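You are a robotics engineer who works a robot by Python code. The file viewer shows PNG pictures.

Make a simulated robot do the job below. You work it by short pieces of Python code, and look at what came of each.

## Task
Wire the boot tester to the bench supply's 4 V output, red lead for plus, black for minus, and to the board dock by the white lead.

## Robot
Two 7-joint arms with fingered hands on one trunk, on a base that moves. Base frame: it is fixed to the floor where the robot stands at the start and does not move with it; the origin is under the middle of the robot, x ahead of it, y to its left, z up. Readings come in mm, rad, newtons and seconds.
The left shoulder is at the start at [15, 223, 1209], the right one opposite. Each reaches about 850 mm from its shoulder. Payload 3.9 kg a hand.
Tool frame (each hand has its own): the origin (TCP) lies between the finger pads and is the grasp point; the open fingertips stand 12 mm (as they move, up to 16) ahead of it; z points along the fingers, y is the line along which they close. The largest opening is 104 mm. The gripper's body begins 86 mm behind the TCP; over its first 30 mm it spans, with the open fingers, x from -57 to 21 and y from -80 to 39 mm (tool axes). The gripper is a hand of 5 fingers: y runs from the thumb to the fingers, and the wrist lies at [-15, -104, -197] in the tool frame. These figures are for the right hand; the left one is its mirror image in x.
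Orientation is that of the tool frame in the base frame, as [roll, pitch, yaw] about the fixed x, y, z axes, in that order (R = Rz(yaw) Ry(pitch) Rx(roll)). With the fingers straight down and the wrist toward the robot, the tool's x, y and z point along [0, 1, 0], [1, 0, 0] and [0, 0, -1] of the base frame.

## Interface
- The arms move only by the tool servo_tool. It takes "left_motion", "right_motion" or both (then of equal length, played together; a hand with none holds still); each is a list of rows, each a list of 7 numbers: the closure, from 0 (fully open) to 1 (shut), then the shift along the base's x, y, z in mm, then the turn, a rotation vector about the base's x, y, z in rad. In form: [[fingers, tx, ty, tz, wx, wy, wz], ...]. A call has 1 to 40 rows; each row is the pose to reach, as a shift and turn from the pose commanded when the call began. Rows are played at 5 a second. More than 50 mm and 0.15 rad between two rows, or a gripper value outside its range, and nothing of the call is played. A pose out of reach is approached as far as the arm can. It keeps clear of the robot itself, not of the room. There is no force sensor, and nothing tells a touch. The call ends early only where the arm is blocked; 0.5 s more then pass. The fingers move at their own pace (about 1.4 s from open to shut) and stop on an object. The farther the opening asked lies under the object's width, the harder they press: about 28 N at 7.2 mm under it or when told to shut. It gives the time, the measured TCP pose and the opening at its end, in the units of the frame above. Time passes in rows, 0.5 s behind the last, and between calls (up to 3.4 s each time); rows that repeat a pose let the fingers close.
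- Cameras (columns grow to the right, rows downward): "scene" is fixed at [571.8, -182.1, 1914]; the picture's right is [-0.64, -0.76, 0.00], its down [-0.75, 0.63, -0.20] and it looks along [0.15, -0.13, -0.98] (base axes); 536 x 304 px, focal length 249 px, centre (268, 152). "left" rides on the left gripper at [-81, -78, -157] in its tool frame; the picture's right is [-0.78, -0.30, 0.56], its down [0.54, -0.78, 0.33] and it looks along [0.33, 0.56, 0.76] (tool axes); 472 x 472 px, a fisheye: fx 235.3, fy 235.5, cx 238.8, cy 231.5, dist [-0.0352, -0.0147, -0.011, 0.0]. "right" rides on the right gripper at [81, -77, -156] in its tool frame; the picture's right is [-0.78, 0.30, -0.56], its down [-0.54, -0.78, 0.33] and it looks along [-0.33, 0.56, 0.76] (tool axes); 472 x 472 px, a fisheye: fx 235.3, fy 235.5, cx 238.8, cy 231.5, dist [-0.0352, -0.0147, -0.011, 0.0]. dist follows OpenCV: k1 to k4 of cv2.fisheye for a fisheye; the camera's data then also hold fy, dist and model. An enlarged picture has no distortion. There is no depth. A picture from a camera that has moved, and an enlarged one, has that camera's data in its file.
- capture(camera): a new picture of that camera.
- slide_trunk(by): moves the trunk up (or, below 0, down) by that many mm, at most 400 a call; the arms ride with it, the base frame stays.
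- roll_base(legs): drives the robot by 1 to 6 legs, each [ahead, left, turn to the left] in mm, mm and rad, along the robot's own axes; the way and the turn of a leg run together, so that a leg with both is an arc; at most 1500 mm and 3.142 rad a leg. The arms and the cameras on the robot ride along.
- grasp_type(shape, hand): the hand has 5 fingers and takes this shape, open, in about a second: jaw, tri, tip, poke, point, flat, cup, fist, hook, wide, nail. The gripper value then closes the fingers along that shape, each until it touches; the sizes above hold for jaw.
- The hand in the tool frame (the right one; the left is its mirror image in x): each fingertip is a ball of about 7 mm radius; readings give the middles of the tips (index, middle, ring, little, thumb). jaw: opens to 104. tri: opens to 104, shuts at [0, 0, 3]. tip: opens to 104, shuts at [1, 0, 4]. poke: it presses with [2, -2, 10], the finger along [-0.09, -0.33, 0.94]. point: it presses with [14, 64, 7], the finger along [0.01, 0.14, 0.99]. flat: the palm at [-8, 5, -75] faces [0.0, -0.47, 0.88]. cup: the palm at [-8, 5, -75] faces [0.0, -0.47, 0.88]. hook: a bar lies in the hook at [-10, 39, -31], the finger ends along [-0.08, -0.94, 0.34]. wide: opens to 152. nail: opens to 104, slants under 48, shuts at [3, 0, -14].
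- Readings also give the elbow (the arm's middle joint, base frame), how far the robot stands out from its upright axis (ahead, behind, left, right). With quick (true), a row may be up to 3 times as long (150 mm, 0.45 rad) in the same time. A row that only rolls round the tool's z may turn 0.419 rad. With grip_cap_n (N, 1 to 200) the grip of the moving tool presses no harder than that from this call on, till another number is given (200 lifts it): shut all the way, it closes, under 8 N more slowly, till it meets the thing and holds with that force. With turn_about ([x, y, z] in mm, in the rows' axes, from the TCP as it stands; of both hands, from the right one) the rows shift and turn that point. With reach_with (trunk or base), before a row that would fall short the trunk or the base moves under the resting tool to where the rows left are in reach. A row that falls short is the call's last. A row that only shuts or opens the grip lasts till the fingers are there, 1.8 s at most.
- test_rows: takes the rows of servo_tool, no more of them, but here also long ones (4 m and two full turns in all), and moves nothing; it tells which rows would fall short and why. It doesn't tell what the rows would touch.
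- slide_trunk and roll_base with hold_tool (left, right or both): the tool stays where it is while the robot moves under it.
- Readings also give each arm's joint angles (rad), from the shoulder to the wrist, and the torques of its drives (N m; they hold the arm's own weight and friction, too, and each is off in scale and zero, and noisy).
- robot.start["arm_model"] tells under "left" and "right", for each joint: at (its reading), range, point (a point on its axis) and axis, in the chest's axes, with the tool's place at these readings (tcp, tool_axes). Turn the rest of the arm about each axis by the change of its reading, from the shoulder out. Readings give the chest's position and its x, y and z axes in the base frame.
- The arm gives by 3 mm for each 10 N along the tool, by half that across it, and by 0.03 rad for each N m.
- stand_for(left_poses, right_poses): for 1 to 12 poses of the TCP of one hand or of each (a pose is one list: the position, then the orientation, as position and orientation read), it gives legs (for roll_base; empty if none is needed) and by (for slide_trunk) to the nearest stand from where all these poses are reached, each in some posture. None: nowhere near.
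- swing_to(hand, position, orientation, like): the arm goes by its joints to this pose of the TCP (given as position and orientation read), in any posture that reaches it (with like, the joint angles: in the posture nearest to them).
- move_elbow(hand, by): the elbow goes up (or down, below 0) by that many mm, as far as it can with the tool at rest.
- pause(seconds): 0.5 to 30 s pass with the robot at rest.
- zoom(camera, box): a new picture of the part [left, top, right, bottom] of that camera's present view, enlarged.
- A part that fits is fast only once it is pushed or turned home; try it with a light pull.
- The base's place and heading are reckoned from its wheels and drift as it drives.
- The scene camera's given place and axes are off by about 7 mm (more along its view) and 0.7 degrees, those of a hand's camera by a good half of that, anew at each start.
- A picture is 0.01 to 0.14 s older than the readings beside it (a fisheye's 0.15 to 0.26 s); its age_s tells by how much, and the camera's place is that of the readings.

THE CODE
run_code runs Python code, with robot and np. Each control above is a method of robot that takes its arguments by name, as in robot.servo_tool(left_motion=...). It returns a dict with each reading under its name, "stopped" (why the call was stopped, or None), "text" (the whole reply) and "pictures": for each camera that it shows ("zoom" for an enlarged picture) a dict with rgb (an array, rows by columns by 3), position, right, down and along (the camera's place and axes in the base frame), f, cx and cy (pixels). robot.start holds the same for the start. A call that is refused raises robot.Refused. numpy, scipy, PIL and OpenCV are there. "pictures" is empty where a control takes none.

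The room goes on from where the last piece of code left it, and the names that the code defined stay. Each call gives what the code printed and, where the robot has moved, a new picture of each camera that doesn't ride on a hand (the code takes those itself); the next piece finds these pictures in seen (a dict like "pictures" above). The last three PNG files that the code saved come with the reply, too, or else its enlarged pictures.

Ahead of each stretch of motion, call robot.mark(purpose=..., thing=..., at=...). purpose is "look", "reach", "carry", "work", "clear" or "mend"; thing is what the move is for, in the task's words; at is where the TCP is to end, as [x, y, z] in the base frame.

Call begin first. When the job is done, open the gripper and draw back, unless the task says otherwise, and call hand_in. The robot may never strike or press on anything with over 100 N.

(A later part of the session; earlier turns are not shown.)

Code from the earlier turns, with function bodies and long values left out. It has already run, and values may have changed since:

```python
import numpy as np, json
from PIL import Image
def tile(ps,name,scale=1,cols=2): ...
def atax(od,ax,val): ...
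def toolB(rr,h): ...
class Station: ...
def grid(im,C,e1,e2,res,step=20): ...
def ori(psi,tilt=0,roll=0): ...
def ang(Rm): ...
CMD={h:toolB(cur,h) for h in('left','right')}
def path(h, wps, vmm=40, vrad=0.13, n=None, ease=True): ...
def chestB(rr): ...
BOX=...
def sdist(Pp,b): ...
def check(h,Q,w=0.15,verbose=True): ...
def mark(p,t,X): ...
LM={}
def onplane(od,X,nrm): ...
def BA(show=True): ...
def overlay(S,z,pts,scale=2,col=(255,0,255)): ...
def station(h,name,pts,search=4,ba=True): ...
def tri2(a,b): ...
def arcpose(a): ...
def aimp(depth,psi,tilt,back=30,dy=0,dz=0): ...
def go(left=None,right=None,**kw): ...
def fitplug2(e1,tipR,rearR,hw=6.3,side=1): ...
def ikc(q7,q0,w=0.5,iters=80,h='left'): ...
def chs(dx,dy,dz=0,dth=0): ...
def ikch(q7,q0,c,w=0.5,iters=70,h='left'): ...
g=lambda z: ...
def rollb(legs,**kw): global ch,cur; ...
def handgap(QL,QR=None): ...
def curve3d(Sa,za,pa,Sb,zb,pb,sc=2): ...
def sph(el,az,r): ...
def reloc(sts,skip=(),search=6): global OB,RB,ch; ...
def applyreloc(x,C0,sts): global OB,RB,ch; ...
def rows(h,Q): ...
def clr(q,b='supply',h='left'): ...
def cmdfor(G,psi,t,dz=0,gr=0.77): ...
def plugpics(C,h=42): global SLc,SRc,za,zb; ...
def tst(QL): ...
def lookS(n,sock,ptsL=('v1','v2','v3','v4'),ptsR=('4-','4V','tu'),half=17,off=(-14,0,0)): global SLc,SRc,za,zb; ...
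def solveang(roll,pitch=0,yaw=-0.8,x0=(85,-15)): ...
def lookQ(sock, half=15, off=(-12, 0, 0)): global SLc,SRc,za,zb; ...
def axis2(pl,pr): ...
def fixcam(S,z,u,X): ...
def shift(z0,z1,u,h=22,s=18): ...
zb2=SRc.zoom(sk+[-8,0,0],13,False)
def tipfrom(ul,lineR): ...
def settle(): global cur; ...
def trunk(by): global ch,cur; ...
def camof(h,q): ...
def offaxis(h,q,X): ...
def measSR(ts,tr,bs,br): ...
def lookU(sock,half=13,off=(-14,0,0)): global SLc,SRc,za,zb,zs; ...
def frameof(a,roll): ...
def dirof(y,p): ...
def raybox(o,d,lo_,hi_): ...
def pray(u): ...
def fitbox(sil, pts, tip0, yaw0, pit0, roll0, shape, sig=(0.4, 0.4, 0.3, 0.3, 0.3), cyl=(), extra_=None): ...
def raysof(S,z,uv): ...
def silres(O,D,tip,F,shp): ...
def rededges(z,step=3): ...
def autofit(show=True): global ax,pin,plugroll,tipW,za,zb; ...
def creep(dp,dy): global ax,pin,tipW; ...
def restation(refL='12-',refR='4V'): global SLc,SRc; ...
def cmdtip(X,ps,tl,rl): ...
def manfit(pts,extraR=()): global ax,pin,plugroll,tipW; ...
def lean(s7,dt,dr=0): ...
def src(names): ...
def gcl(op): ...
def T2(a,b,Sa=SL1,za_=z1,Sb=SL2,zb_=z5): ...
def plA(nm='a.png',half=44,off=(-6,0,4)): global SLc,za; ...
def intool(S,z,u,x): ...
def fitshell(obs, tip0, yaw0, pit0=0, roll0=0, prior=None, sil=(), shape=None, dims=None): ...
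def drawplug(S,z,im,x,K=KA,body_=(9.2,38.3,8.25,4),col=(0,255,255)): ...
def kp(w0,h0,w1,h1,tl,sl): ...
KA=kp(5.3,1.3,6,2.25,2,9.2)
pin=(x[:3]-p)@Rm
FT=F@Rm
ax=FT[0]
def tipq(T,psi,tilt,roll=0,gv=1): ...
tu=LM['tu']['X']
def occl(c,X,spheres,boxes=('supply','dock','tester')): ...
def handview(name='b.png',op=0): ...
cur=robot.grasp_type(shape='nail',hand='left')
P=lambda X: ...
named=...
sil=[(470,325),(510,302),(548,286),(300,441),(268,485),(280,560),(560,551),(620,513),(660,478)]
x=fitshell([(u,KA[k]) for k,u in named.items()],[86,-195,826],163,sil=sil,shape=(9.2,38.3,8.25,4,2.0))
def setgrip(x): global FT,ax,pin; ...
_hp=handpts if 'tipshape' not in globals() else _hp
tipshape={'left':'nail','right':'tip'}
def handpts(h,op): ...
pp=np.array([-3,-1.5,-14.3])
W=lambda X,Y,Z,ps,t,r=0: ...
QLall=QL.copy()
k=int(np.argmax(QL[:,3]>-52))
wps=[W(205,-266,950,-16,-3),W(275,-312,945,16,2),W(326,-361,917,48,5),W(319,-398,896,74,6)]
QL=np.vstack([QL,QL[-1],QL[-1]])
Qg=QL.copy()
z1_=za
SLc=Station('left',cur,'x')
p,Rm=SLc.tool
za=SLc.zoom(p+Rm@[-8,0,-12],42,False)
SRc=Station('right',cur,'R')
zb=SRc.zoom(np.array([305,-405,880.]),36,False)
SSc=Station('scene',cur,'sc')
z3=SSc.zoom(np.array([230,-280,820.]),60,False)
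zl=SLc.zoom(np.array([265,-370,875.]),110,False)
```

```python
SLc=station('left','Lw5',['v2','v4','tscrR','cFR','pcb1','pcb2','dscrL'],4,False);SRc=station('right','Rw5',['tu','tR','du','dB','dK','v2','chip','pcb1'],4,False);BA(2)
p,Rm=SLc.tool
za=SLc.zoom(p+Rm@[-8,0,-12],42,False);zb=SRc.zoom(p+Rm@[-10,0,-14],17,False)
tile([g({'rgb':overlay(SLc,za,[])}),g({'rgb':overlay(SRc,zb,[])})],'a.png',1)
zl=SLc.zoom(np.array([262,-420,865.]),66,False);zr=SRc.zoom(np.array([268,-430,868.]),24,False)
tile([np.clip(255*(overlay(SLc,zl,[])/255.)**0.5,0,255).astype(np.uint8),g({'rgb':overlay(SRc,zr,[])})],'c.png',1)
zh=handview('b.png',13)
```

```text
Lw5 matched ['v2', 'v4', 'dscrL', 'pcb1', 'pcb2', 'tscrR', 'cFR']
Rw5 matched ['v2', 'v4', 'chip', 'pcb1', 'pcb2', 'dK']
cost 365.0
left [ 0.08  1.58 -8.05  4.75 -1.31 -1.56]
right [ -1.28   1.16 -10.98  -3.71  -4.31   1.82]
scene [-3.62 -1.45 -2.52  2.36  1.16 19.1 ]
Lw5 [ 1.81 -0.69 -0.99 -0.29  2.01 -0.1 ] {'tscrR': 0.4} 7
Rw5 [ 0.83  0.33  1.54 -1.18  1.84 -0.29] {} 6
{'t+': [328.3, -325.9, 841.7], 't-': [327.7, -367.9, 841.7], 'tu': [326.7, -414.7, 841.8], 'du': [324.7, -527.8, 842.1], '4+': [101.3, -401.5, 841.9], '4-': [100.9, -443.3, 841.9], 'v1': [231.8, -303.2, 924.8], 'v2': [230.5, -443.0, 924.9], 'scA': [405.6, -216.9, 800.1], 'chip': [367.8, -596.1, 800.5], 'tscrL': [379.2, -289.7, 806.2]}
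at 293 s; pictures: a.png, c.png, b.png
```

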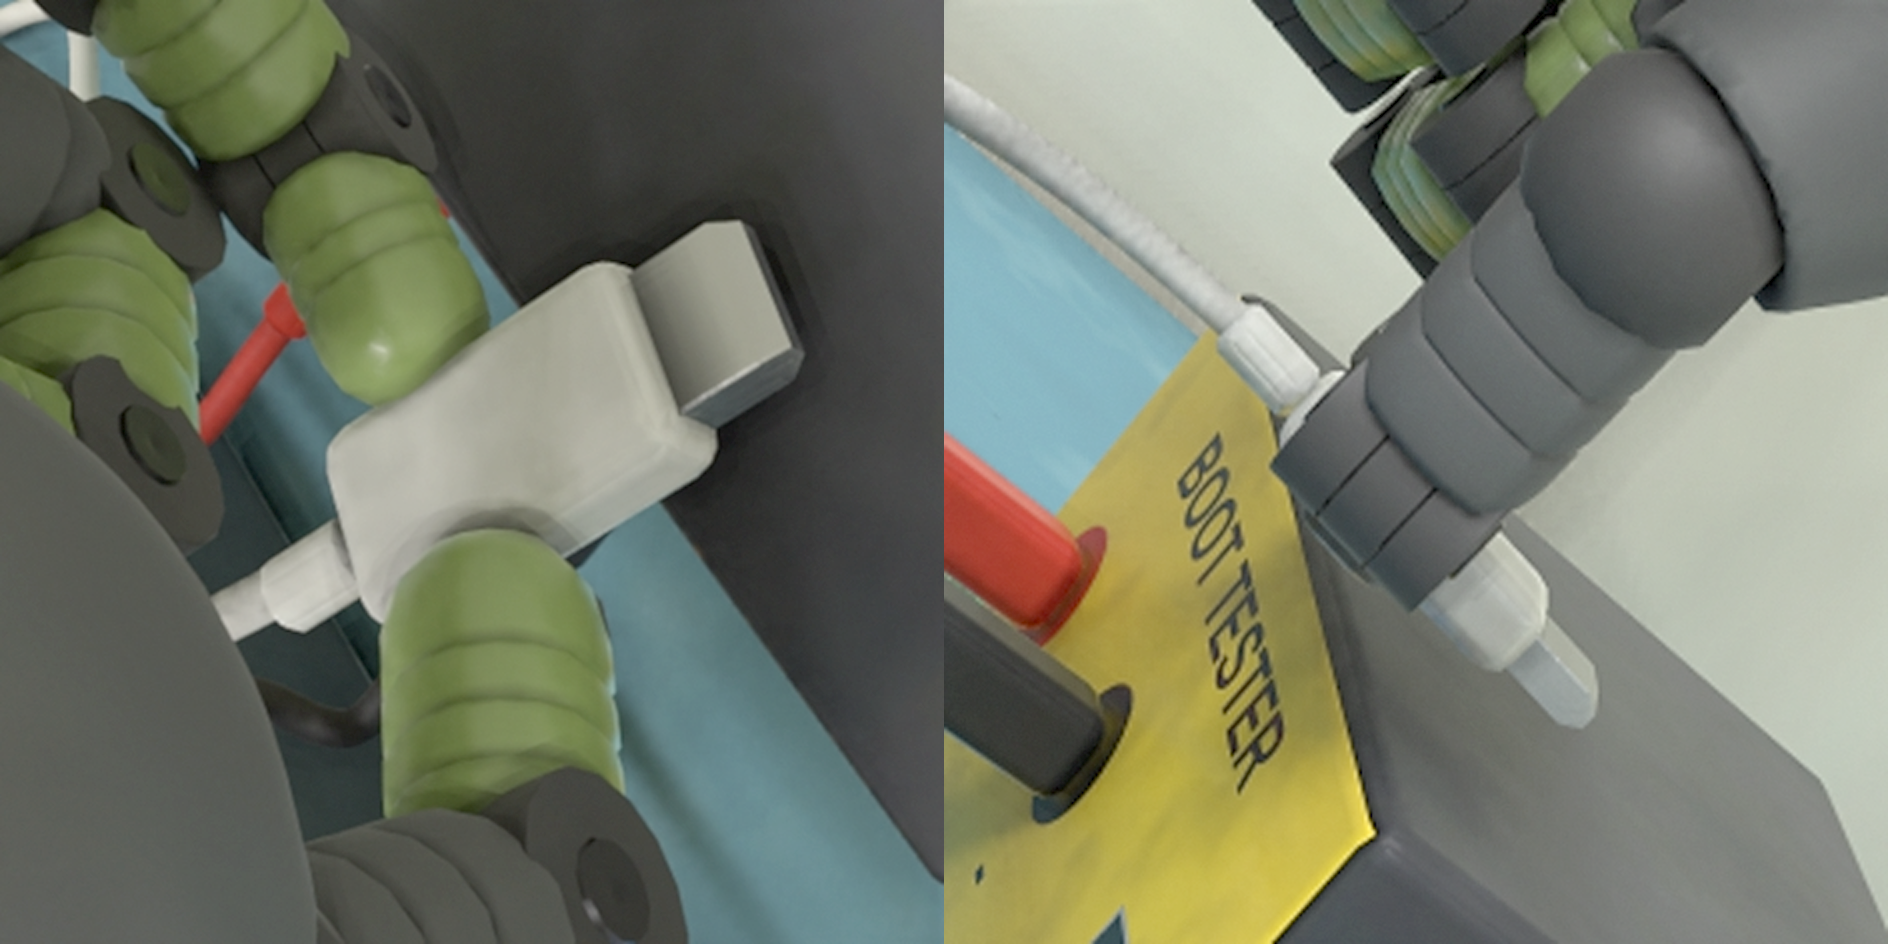

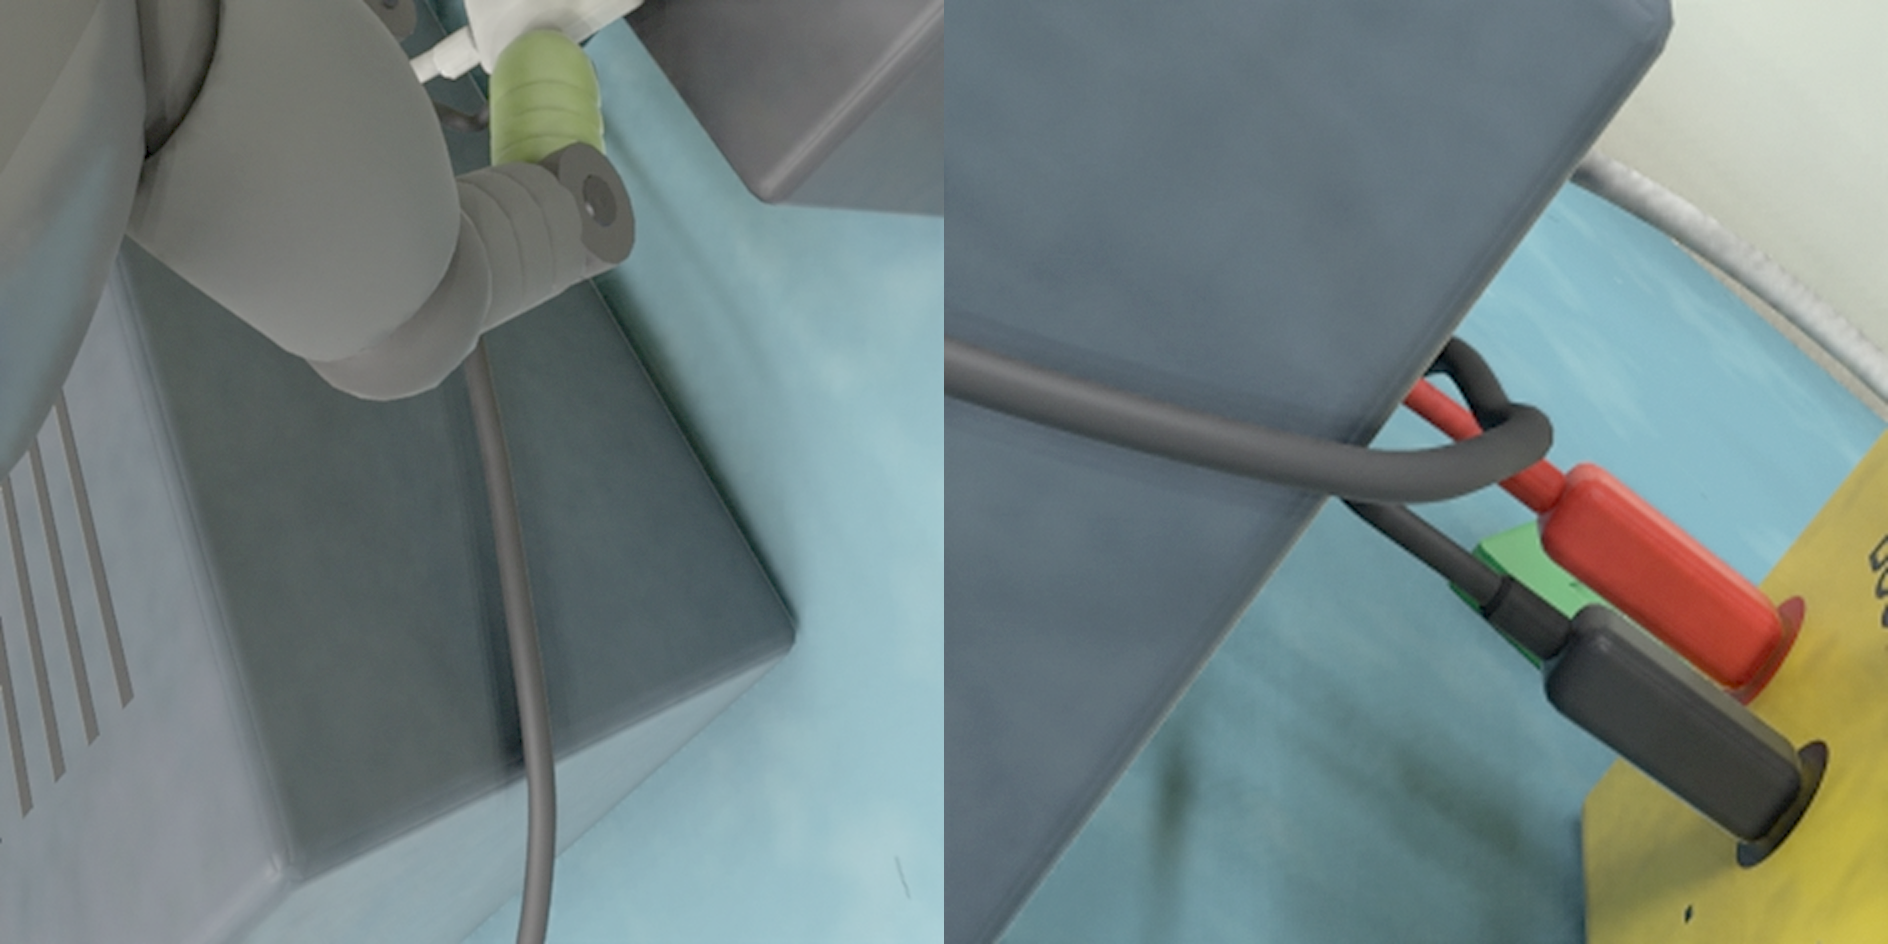

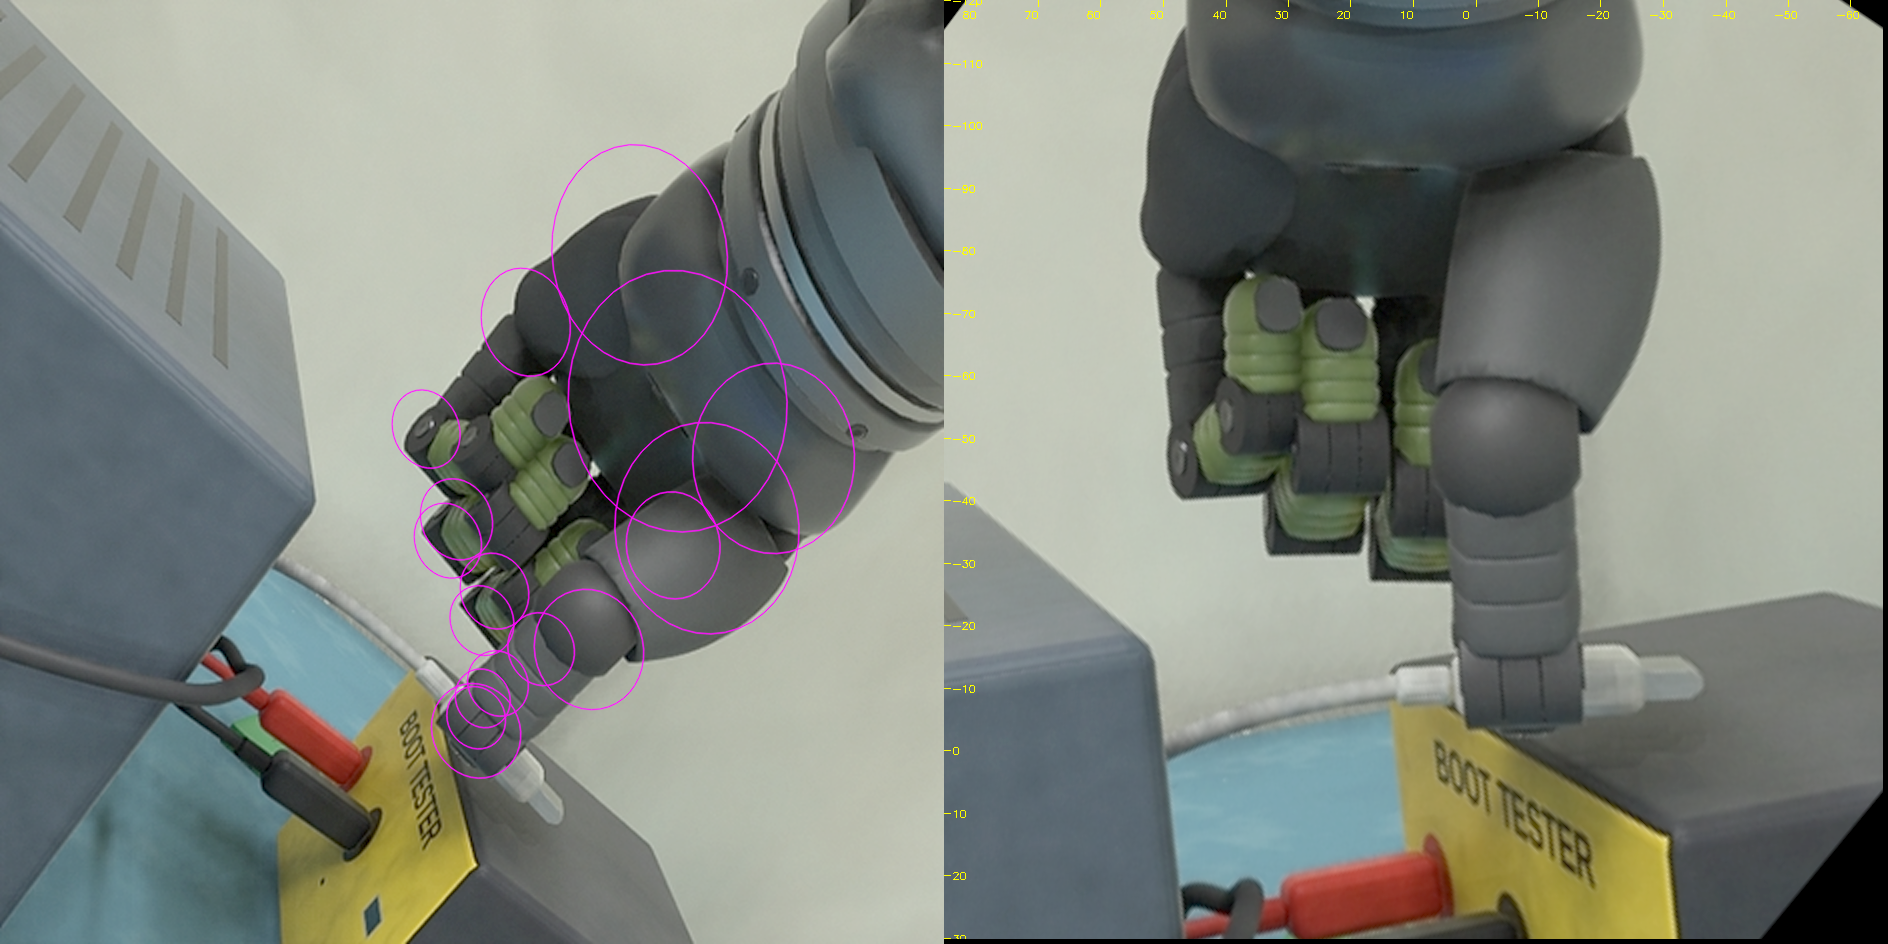

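```python
named={'tipI':(741,221),'tipT':(789,341),'tapI':(706,223),'tapT':(758,357),'baseI':(631,272),'baseT':(681,409),'baseTb':(717,428),'tipTb':(804,350),'tapTb':(796,376)}
nR={'baseT':(1535,641),'baseTb':(1506,669),'tapT':(1584,690),'tipT':(1594,712),'tipTb':(1581,728),'tapTb':(1560,723),'tapI':(1591,658)}
sil=[(530,300),(570,277),(606,262),(360,417),(327,460),(342,540),(610,528),(670,492),(717,450),(1440,626),(1475,657),(1525,553),(1547,590)]
x=fitshell([(u,KA[k]) for k,u in list(named.items())+list(nR.items())],[345,-404,893],-16,-6,sil=sil,shape=(9.2,38.3,8.25,4,2.0))
setgrip(x)
tile([drawplug(SLc,za,g({'rgb':overlay(SLc,za,[])}),x,KA),drawplug(SRc,zb,g({'rgb':overlay(SRc,zb,[])}),x,KA)],'a.png',1)
cl=[(440,112),(465,122),(481,345),(492,430),(507,520),(522,610),(535,700),(541,800)]
cr=np.array([(1150,420),(1340,468),(1420,478),(1490,462),(1530,435),(1515,418),(1490,410),(1470,370),(1445,352),(1380,380),(1330,450),(1345,500),(1420,540)],float)
crd=np.vstack([np.linspace(cr[i],cr[i+1],15) for i in range(len(cr)-1)])
for u in cl:
    r=[tri2((SLc,zl,np.array(u)/2),(SRc,zr,(v-[944,0])/2)) for v in crd];e=np.array([a[1][0] for a in r])
    print(u,[(r[i][0].round(1).tolist(),crd[i].round().tolist()) for i in range(1,len(e)-1) if e[i]<0.5 and e[i]<e[i-1] and e[i]<=e[i+1]])
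print('corner',atax(SRc.ray(zr,(1525-944)/2,418/2),1,-430),atax(SRc.ray(zr,(1490-944)/2,410/2),1,-395),atax(SRc.ray(zr,(1445-944)/2,352/2),1,-375))
# hand edges in tool axes, at their own depth
p,Rm=SLc.tool
def ht(u,y):
    o,d=SRc.ray(zh,u[0]/2,u[1]/2);return atax(((o-p)@Rm,d@Rm),1,y).round(1)
print('lPIP',ht((404,443),25),ht((420,418),25),'palm',ht((515,305),10),ht((545,258),0),'thumbIP',ht((470,765),-40),ht((512,768),-36),'tMCP',ht((632,660),-45),ht((787,568),-40))
```

```text
tip [ 349.91 -405.71  891.67] +- [0.06 0.11 0.11] ypr [-16.   -4.6  -0.5] +- [0.4 0.5 0.7] cost 27.6
pin [-34.89  -1.47 -12.23] pinch pt [ -7.9   -1.51 -11.47] gamma 1.6 yaw off 0.1 roll off 0.4
(440, 112) [([277.2, -373.5, 861.3], [1499.0, 413.0]), ([276.9, -373.1, 860.9], [1494.0, 411.0]), ([276.3, -372.6, 860.7], [1487.0, 404.0]), ([268.8, -364.1, 849.3], [1362.0, 405.0])]
(465, 122) [([267.9, -365.2, 841.3], [1313.0, 461.0]), ([278.6, -377.0, 857.4], [1490.0, 462.0]), ([279.0, -377.5, 858.5], [1499.0, 456.0]), ([279.3, -377.8, 859.2], [1504.0, 452.0]), ([269.0, -366.5, 843.3], [1332.0, 457.0])]
(481, 345) [([255.0, -410.8, 855.2], [1259.0, 447.0]), ([269.4, -420.5, 873.6], [1510.0, 448.0]), ([269.9, -420.8, 874.8], [1521.0, 441.0]), ([259.3, -413.6, 860.8], [1334.0, 445.0])]
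(492, 430) [([254.1, -426.8, 862.0], [1286.0, 454.0]), ([266.2, -433.5, 876.8], [1501.0, 454.0]), ([266.7, -433.7, 877.9], [1513.0, 447.0]), ([256.5, -428.1, 865.2], [1330.0, 450.0])]
(507, 520) [([254.2, -442.0, 868.9], [1326.0, 465.0]), ([261.3, -445.2, 876.9], [1455.0, 470.0]), ([261.8, -445.4, 877.6], [1465.0, 468.0]), ([262.6, -445.8, 878.7], [1480.0, 464.0]), ([263.4, -446.1, 880.0], [1496.0, 458.0]), ([254.6, -442.2, 869.4], [1334.0, 464.0])]
(522, 610) [([252.9, -454.7, 873.5], [1340.0, 468.0]), ([253.5, -455.0, 874.2], [1351.0, 469.0]), ([254.5, -455.3, 875.1], [1369.0, 472.0]), ([255.1, -455.5, 875.8], [1380.0, 473.0]), ([257.8, -456.5, 878.7], [1430.0, 476.0]), ([258.6, -456.8, 879.7], [1445.0, 472.0]), ([252.8, -454.8, 873.1], [1338.0, 475.0])]
(535, 700) [([252.1, -466.1, 878.4], [1363.0, 471.0]), ([253.1, -466.3, 879.3], [1380.0, 473.0]), ([254.0, -466.6, 880.2], [1397.0, 475.0]), ([254.6, -466.8, 880.8], [1409.0, 477.0]), ([251.1, -465.9, 876.6], [1340.0, 482.0])]
(541, 800) [([248.6, -476.3, 881.1], [1340.0, 468.0]), ([248.9, -476.4, 881.4], [1346.0, 469.0]), ([249.8, -476.6, 882.3], [1363.0, 471.0]), ([250.7, -476.8, 883.1], [1380.0, 473.0]), ([253.3, -477.3, 885.7], [1430.0, 476.0]), ([254.0, -477.4, 886.6], [1445.0, 472.0]), ([248.5, -476.4, 880.8], [1338.0, 475.0])]
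corner [ 266.95 -430.    879.56] [ 271.99 -395.    867.3 ] [ 269.8  -375.    863.15]
lPIP [ 49.4  25.  -37.8] [ 50.6  25.  -44.5] palm [ 51.8  10.  -78.4] [ 53.3   0.  -89.6] thumbIP [ -7.1 -40.  -12.2] [-14.  -36.  -18.4] tMCP [-12.9 -45.  -56.4] [-20.6 -40.  -94.4]
at 293 s; pictures: a.png
```

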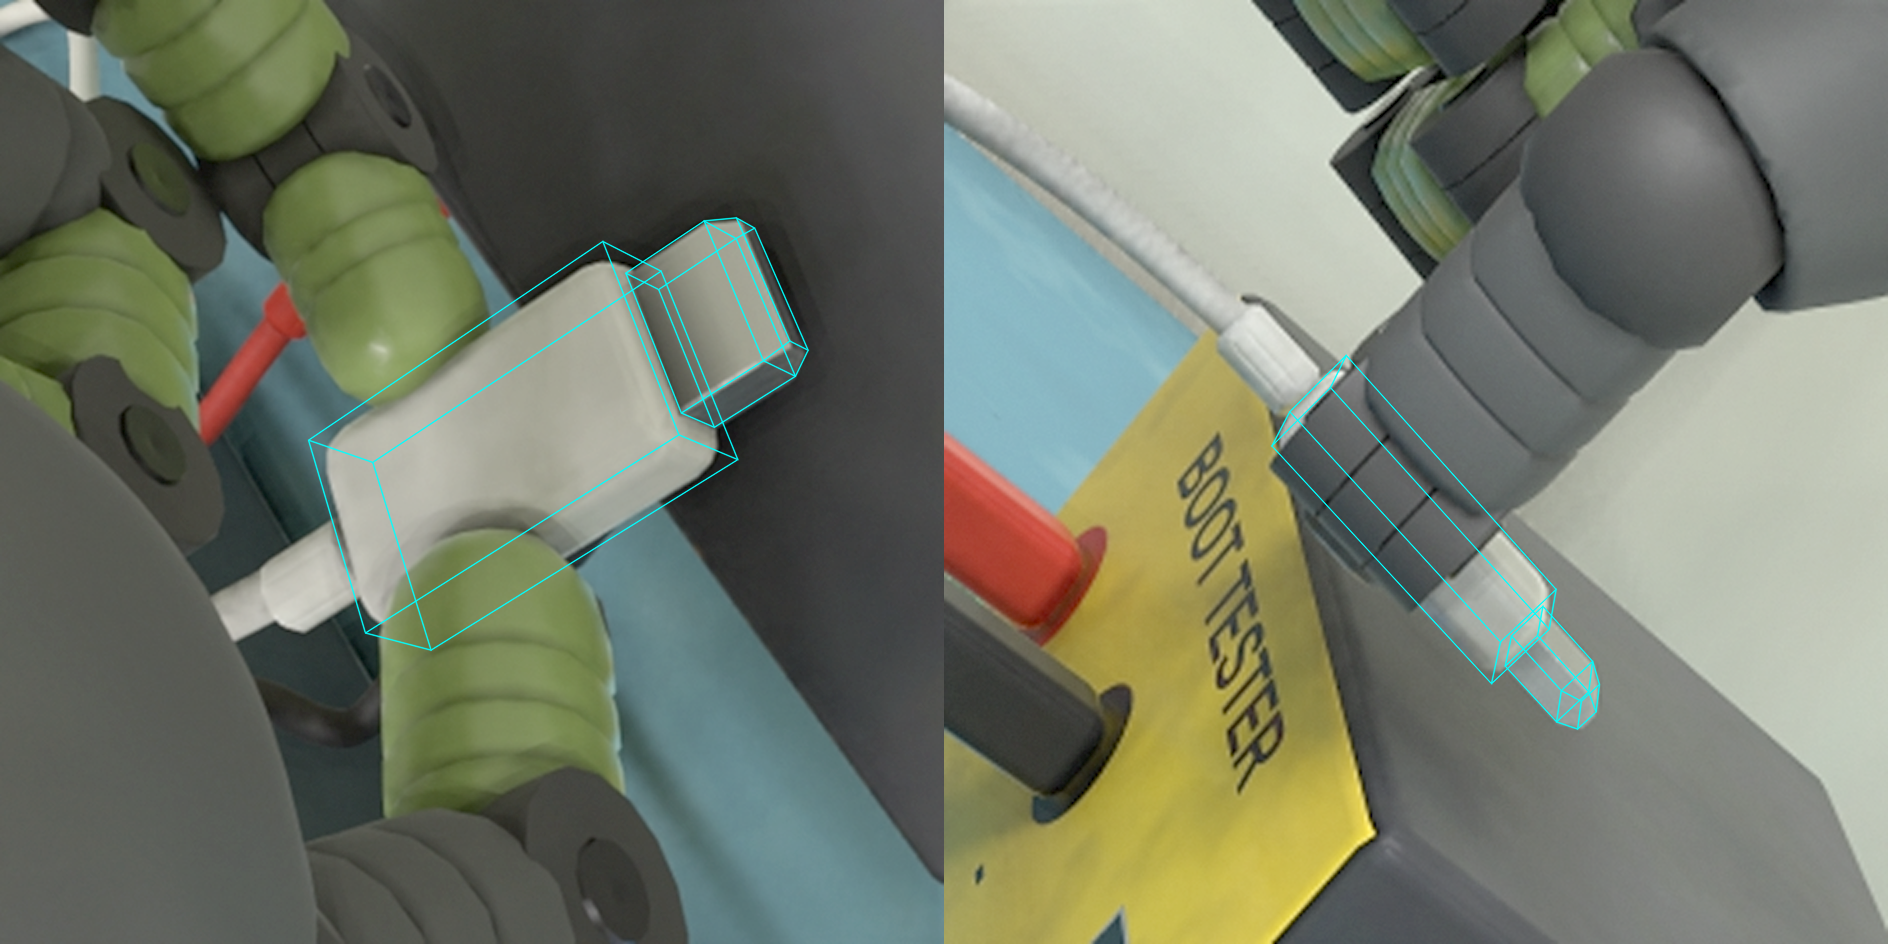

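```python
p,Rm=SLc.tool
zi=SLc.zoom(p+Rm@[-10,30,-28],50,False)
# the side of the index (x=-11 from the camera's own, uncorrected pose)
S_=Station('left',cur,'raw')
Image.fromarray(g({'rgb':grid(S_.rect(p+Rm@[-11,25,-30],Rm[:,1],Rm[:,2],40,35,0.08,zi),np.array([-11,25,-30.]),np.array([0,1,0]),np.array([0,0,1]),0.08,5)})).save('b.png')
SSc=Station('scene',cur,'sc')
print(LM['t-']['X'],LM['tu']['X'],LM['cFR']['X'],LM['cFL']['X'])
zr=SRc.zoom(np.array([290,-430,880.]),36,False)
print('supply back edge',atax(SRc.ray(zr,*SRc.px(zr,np.array([250.,-470,900]))),1,-470))
tile([g({'rgb':overlay(SRc,zr,[[249.5,-470.5,z,0.5] for z in(820,850,880,910)]+[np.r_[tu,0.4],np.r_[LM['tu']['X'],0.4]])})],'a.png',1,1)
```

```text
[ 327.68 -367.86  841.73] [ 326.66 -414.68  841.81] [ 327.13 -440.94  876.71] [ 329.28 -303.39  878.12]
supply back edge [ 250. -470.  900.]
at 293 s; pictures: b.png, a.png
```

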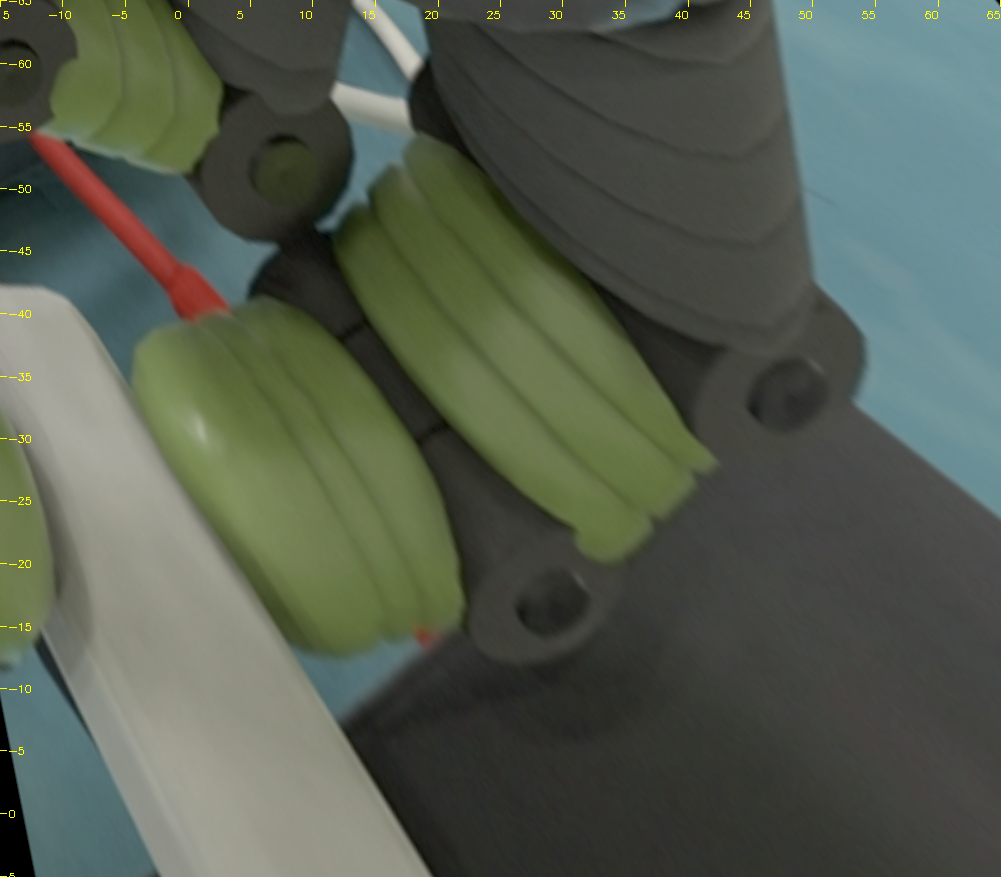

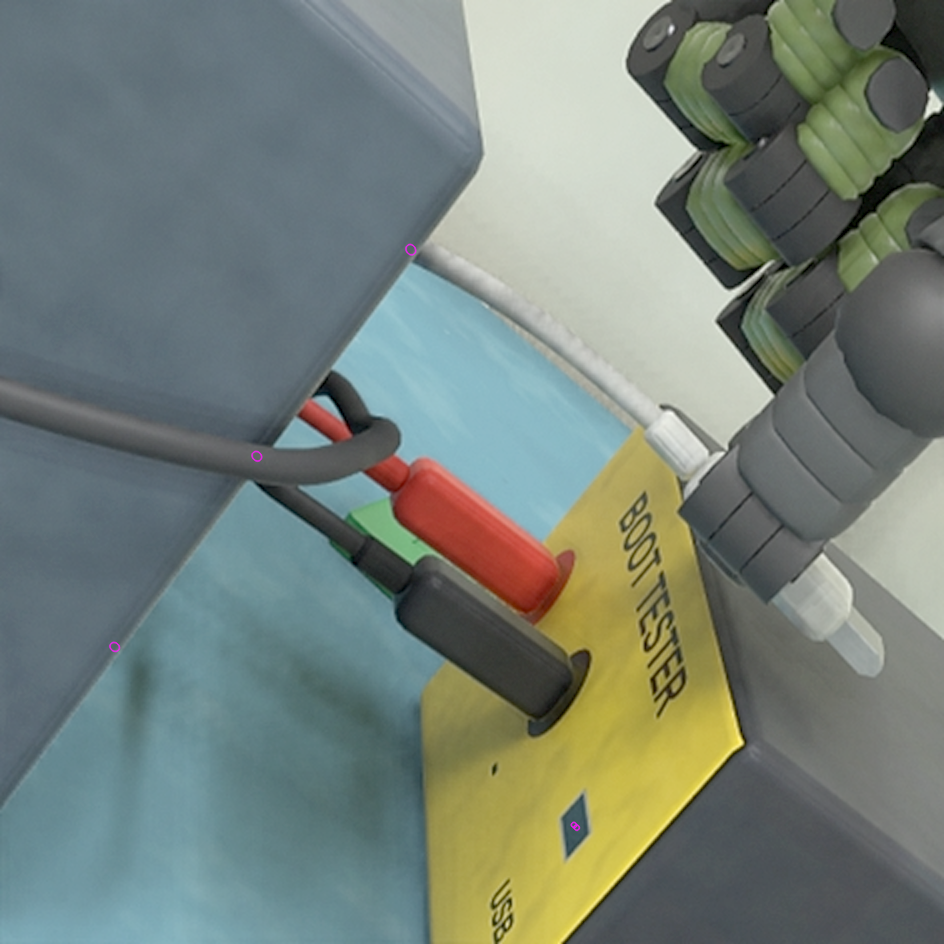

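```python
tu=LM['tu']['X'].copy()
HP=np.array([(49.4,25,-37.8),(50.6,25,-44.5),(51,18,-50),(51.8,10,-78.4),(53.3,0,-89.6),(52,-15,-98)]);HI=np.array([(-14,47.5,-33.5),(-14,53,-36),(-16.5,45,-46),(-19,40,-58),(-14,-36,-18),(-14,-48,-20),(-13,-45,-56)])
def gapclr(q):
    Rm=ori(*q[3:6]);A=q[:3]+HP@Rm.T;B=q[:3]+HI@Rm.T
    a=[(P_[0]-(250.6+0.009*(P_[1]+385))) for P_ in A if P_[2]<926];b=[(326.7+0.014*(P_[1]+414.7)-P_[0]) for P_ in B if P_[2]<881 and P_[1]>-442]
    return round(min(a+[99]),1),round(min(b+[99]),1)
def plugq(T,yaw,pit,roll=0,gv=1):
    # tool pose that gives the plug this tip place and yaw, pitch, roll
    Fw=frameof(dirof(np.radians(yaw),np.radians(pit)),np.radians(roll));Rm=Fw.T@FT
    return np.r_[np.array(T,float)-Rm@pin,ang(Rm),gv]
biasL=toolB(cur,'left')[0]-CMD['left'][0];print(biasL)
def cq(q): return np.r_[q[:3]-biasL,q[3:]]
w=[plugq([334,-410,893],-13,-10,0.5),plugq([323.5,-413.5,886],-9.5,-13.5,1.2),plugq([323.5,-414.5,866],-9,-13.5,1.2),plugq([323.7,-414.7,843],-9,-13,1.2)]
for q in w:print(q,gapclr(q))
QL=path('left',[cq(q) for q in w],vmm=9,vrad=0.06);QL=np.vstack([QL,QL[-1],QL[-1]])
for q in QL:print((q[:3]+biasL+ori(*q[3:6])@pin).round(1),gapclr(np.r_[q[:3]+biasL,q[3:]]))
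print(tst(QL));check('left',QL,0.1)
```

```text
[0.6  0.98 1.21]
[ 298.69 -400.11  888.07   76.76   11.63   -0.85    1.  ] (99, 99)
[ 287.45 -405.61  883.34   80.04   15.13   -1.52    1.  ] (99, 99)
[ 287.38 -406.92  863.34   80.54   15.13   -1.52    1.  ] (np.float64(3.3), 99)
[ 287.61 -407.13  840.02   80.56   14.63   -1.52    1.  ] (np.float64(3.1), np.float64(9.0))
[ 347.  -406.4  892.9] (99, 99)
[ 341.1 -407.9  893.8] (99, 99)
[ 334. -410.  893.] (99, 99)
[ 327.2 -412.1  889.9] (99, 99)
[ 323.5 -413.8  883.6] (99, 99)
[ 323.5 -414.3  875.4] (np.float64(3.4), 99)
[ 323.5 -414.5  867.2] (np.float64(3.3), 99)
[ 323.5 -414.6  859.1] (np.float64(3.3), 99)
[ 323.6 -414.7  851. ] (np.float64(3.2), np.float64(9.0))
[ 323.7 -414.7  845.4] (np.float64(3.1), np.float64(9.0))
[ 323.7 -414.7  843. ] (np.float64(3.1), np.float64(9.0))
[ 323.7 -414.7  843. ] (np.float64(3.1), np.float64(9.0))
[ 323.7 -414.7  843. ] (np.float64(3.1), np.float64(9.0))
every row is in reach
left 13 rows ikerr 18.2 q [ 0.71 -0.13 -0.36  0.92 -0.55 -1.87  1.44] elbow [   9. -451. 1032.] {'table': (45, 'tIP', 12), 'supply': (-2, 'lPIP', 12), 'tester': (12, 'itip', 0), 'dock': (45, 'tMCP', 10)}
at 293 s; pictures: scene
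```

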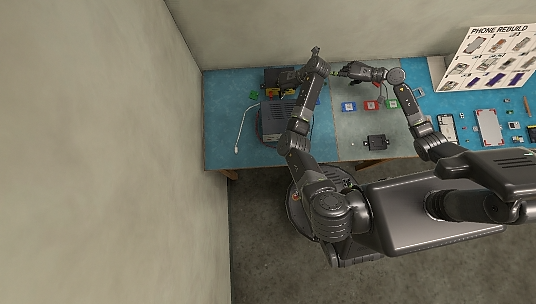

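```python
def viewA(sock='tu',half=11,refL=('tscrR','cFR','v2','pcb1'),refR=('dK','v2','pcb1'),tag='',ba=True):
    global SLc,SRc,za,zb,zb2
    SLc=station('left','L'+tag,list(refL),4,False);SRc=station('right','R'+tag,list(refR),4,False)
    if ba:BA(False)
    p,Rm=SLc.tool;X=LM[sock]['X'];print('n',SLc.n*[1,1,1,1e3,1e3,1e3],SRc.n*[1,1,1,1e3,1e3,1e3],'pred tip rel',p+Rm@pin-X)
    za=SLc.zoom(p+Rm@[-8,0,-12],42,False);zb=SRc.zoom(X-[7,0,0],half,False);zb2=SRc.zoom(X+[-35,0,22],32,False)
    tile([g({'rgb':overlay(SLc,za,[])}),g({'rgb':overlay(SRc,zb,[])})],'a.png',1)
    tile([g(zb2)],'b.png',2,1)
z1_=za
mark('carry','white lead USB-A plug',QL[-1])
go(left=QL)
viewA(tag='w6');print(shift(z1_,za,(380,480)),shift(z1_,za,(310,580)),gapclr(np.r_[SLc.tool[0],ang(SLc.tool[1])]))
```

```text
left at [ 287.94 -407.42  839.3 ] ang [80.66 14.9  -1.58] err [0.94 0.69 0.49] open 12.1 q [ 0.77 -0.02 -0.63  0.92 -0.24 -1.93  1.57] elb [  20. -418. 1041.]
right at [ 338.52 -642.92  889.1 ] ang [ 72.28  -7.94 -29.93] err [-1.48 -0.92 -2.9 ] open 103.9 q [ 0.41  0.21 -0.27  1.4  -1.91  0.96  1.98] elb [ -18. -920.  978.]
t 296.3 stopped None chest [-231.33 -656.34 1265.6 ] tipsL [[-4.1, 12.5, -14.2], [-4.3, -14.4, -14.4]]
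tau [20.7, -0.25, 1.28, 2.83, -0.63, -0.53, -0.08]
Lw6 matched ['pcb1', 'pcb2', 'tscrR']
Rw6 matched ['v2', 'v4', 'pcb1', 'pcb2', 'du', 'dK']
n [ 1.09 -0.41 -0.77 -0.02  0.87 -0.35] [ 0.8   0.43  1.25 -1.26  1.7  -0.03] pred tip rel [-2.52 -0.28  0.29]
(array([-6., 14.]), 0.54) (array([-2., 24.]), 0.94) (np.float64(3.6), np.float64(4.9))
at 296 s; pictures: scene, a.png, b.png
```

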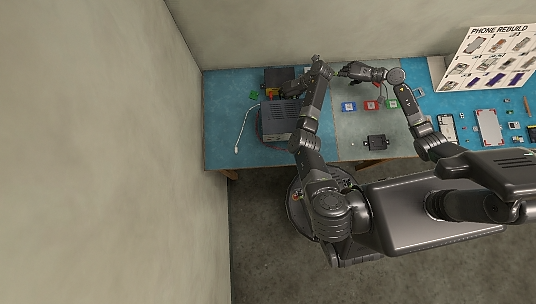

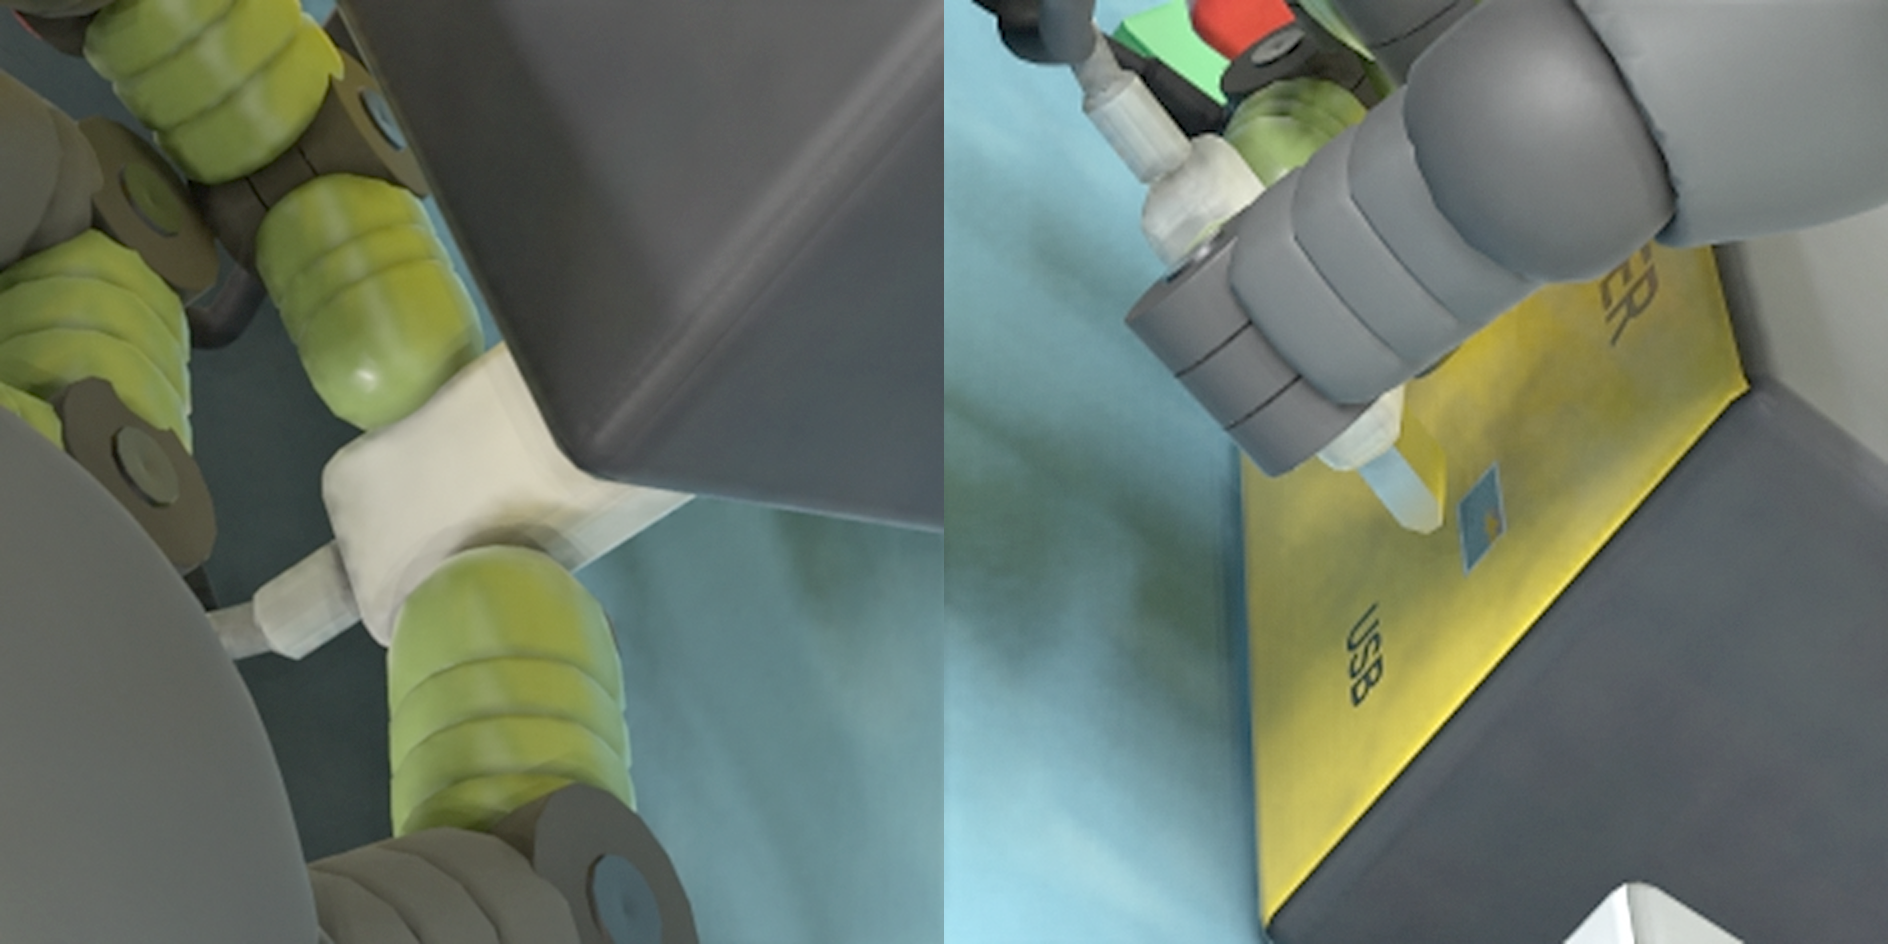

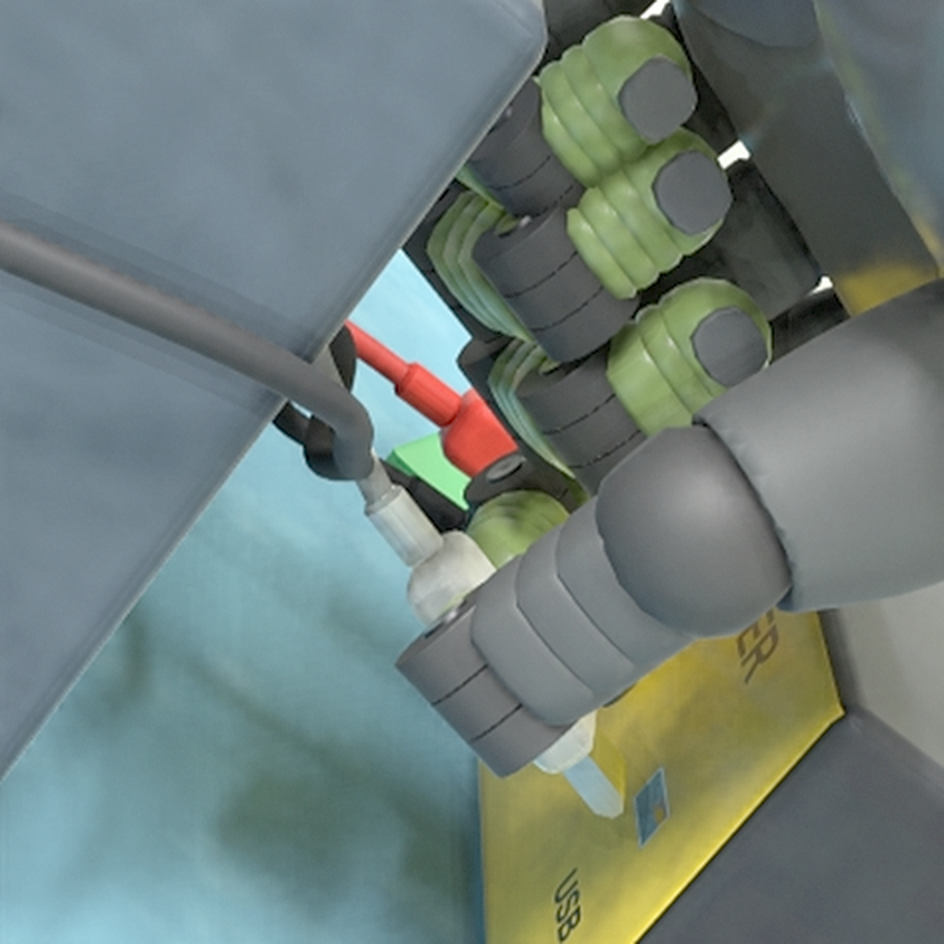

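```python
def sockfix(corners,X):
    c=np.array(corners,float).mean(0)-[944,0];return fixcam(SRc,zb,c,X)
tu=LM['tu']['X'].copy()
print(sockfix([(1496,463),(1506,520),(1467,573),(1458,510)],tu))
for u in[(1496,463),(1506,520),(1467,573),(1458,510)]:print(onplane(pray(u),tu,np.array([1,-0.014,0]))-tu)
nR={'baseT':(1394,447),'baseTb':(1358,471),'tapT':(1439,501),'tipT':(1444,521),'tipTb':(1429,533),'tapTb':(1404,526),'tapI':(1446,457)}
sil=[(500,346),(450,380),(360,435),(322,480),(335,540),(680,503),(590,561),(1320,455),(1143,215),(1215,135),(1250,170)]
obs=[(u,KA[k]) for k,u in nR.items()]+[((272,627),(-46.3,0,0)),((1108,88),(-46.3,0,0))]
x=fitshell(obs,tu-[3,0,1],-9,-13,sil=sil,shape=(9.2,38.3,8.25,4,2.0));print('rel',x[:3]-tu)
setgrip(x)
tile([drawplug(SLc,za,g({'rgb':overlay(SLc,za,[])}),x,KA),drawplug(SRc,zb,g({'rgb':overlay(SRc,zb,[])}),x,KA)],'a.png',1)
```

```text
[-0.04 -0.06 -0.2 ]
[0.09 6.54 3.12]
[-0.08 -5.37  3.32]
[-0.1  -6.83 -3.19]
[ 0.08  5.95 -3.28]
tip [ 322.27 -415.14  840.29] +- [0.09 0.31 0.17] ypr [ -7.7 -16.7  -0.3] +- [0.7 0.4 1. ] cost 26.1
rel [-4.32 -0.49 -1.52]
pin [-33.67  -2.02 -10.04] pinch pt [ -6.69  -2.57 -10.89] gamma -1.8 yaw off 1.2 roll off 2.2
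at 296 s; pictures: a.png
```

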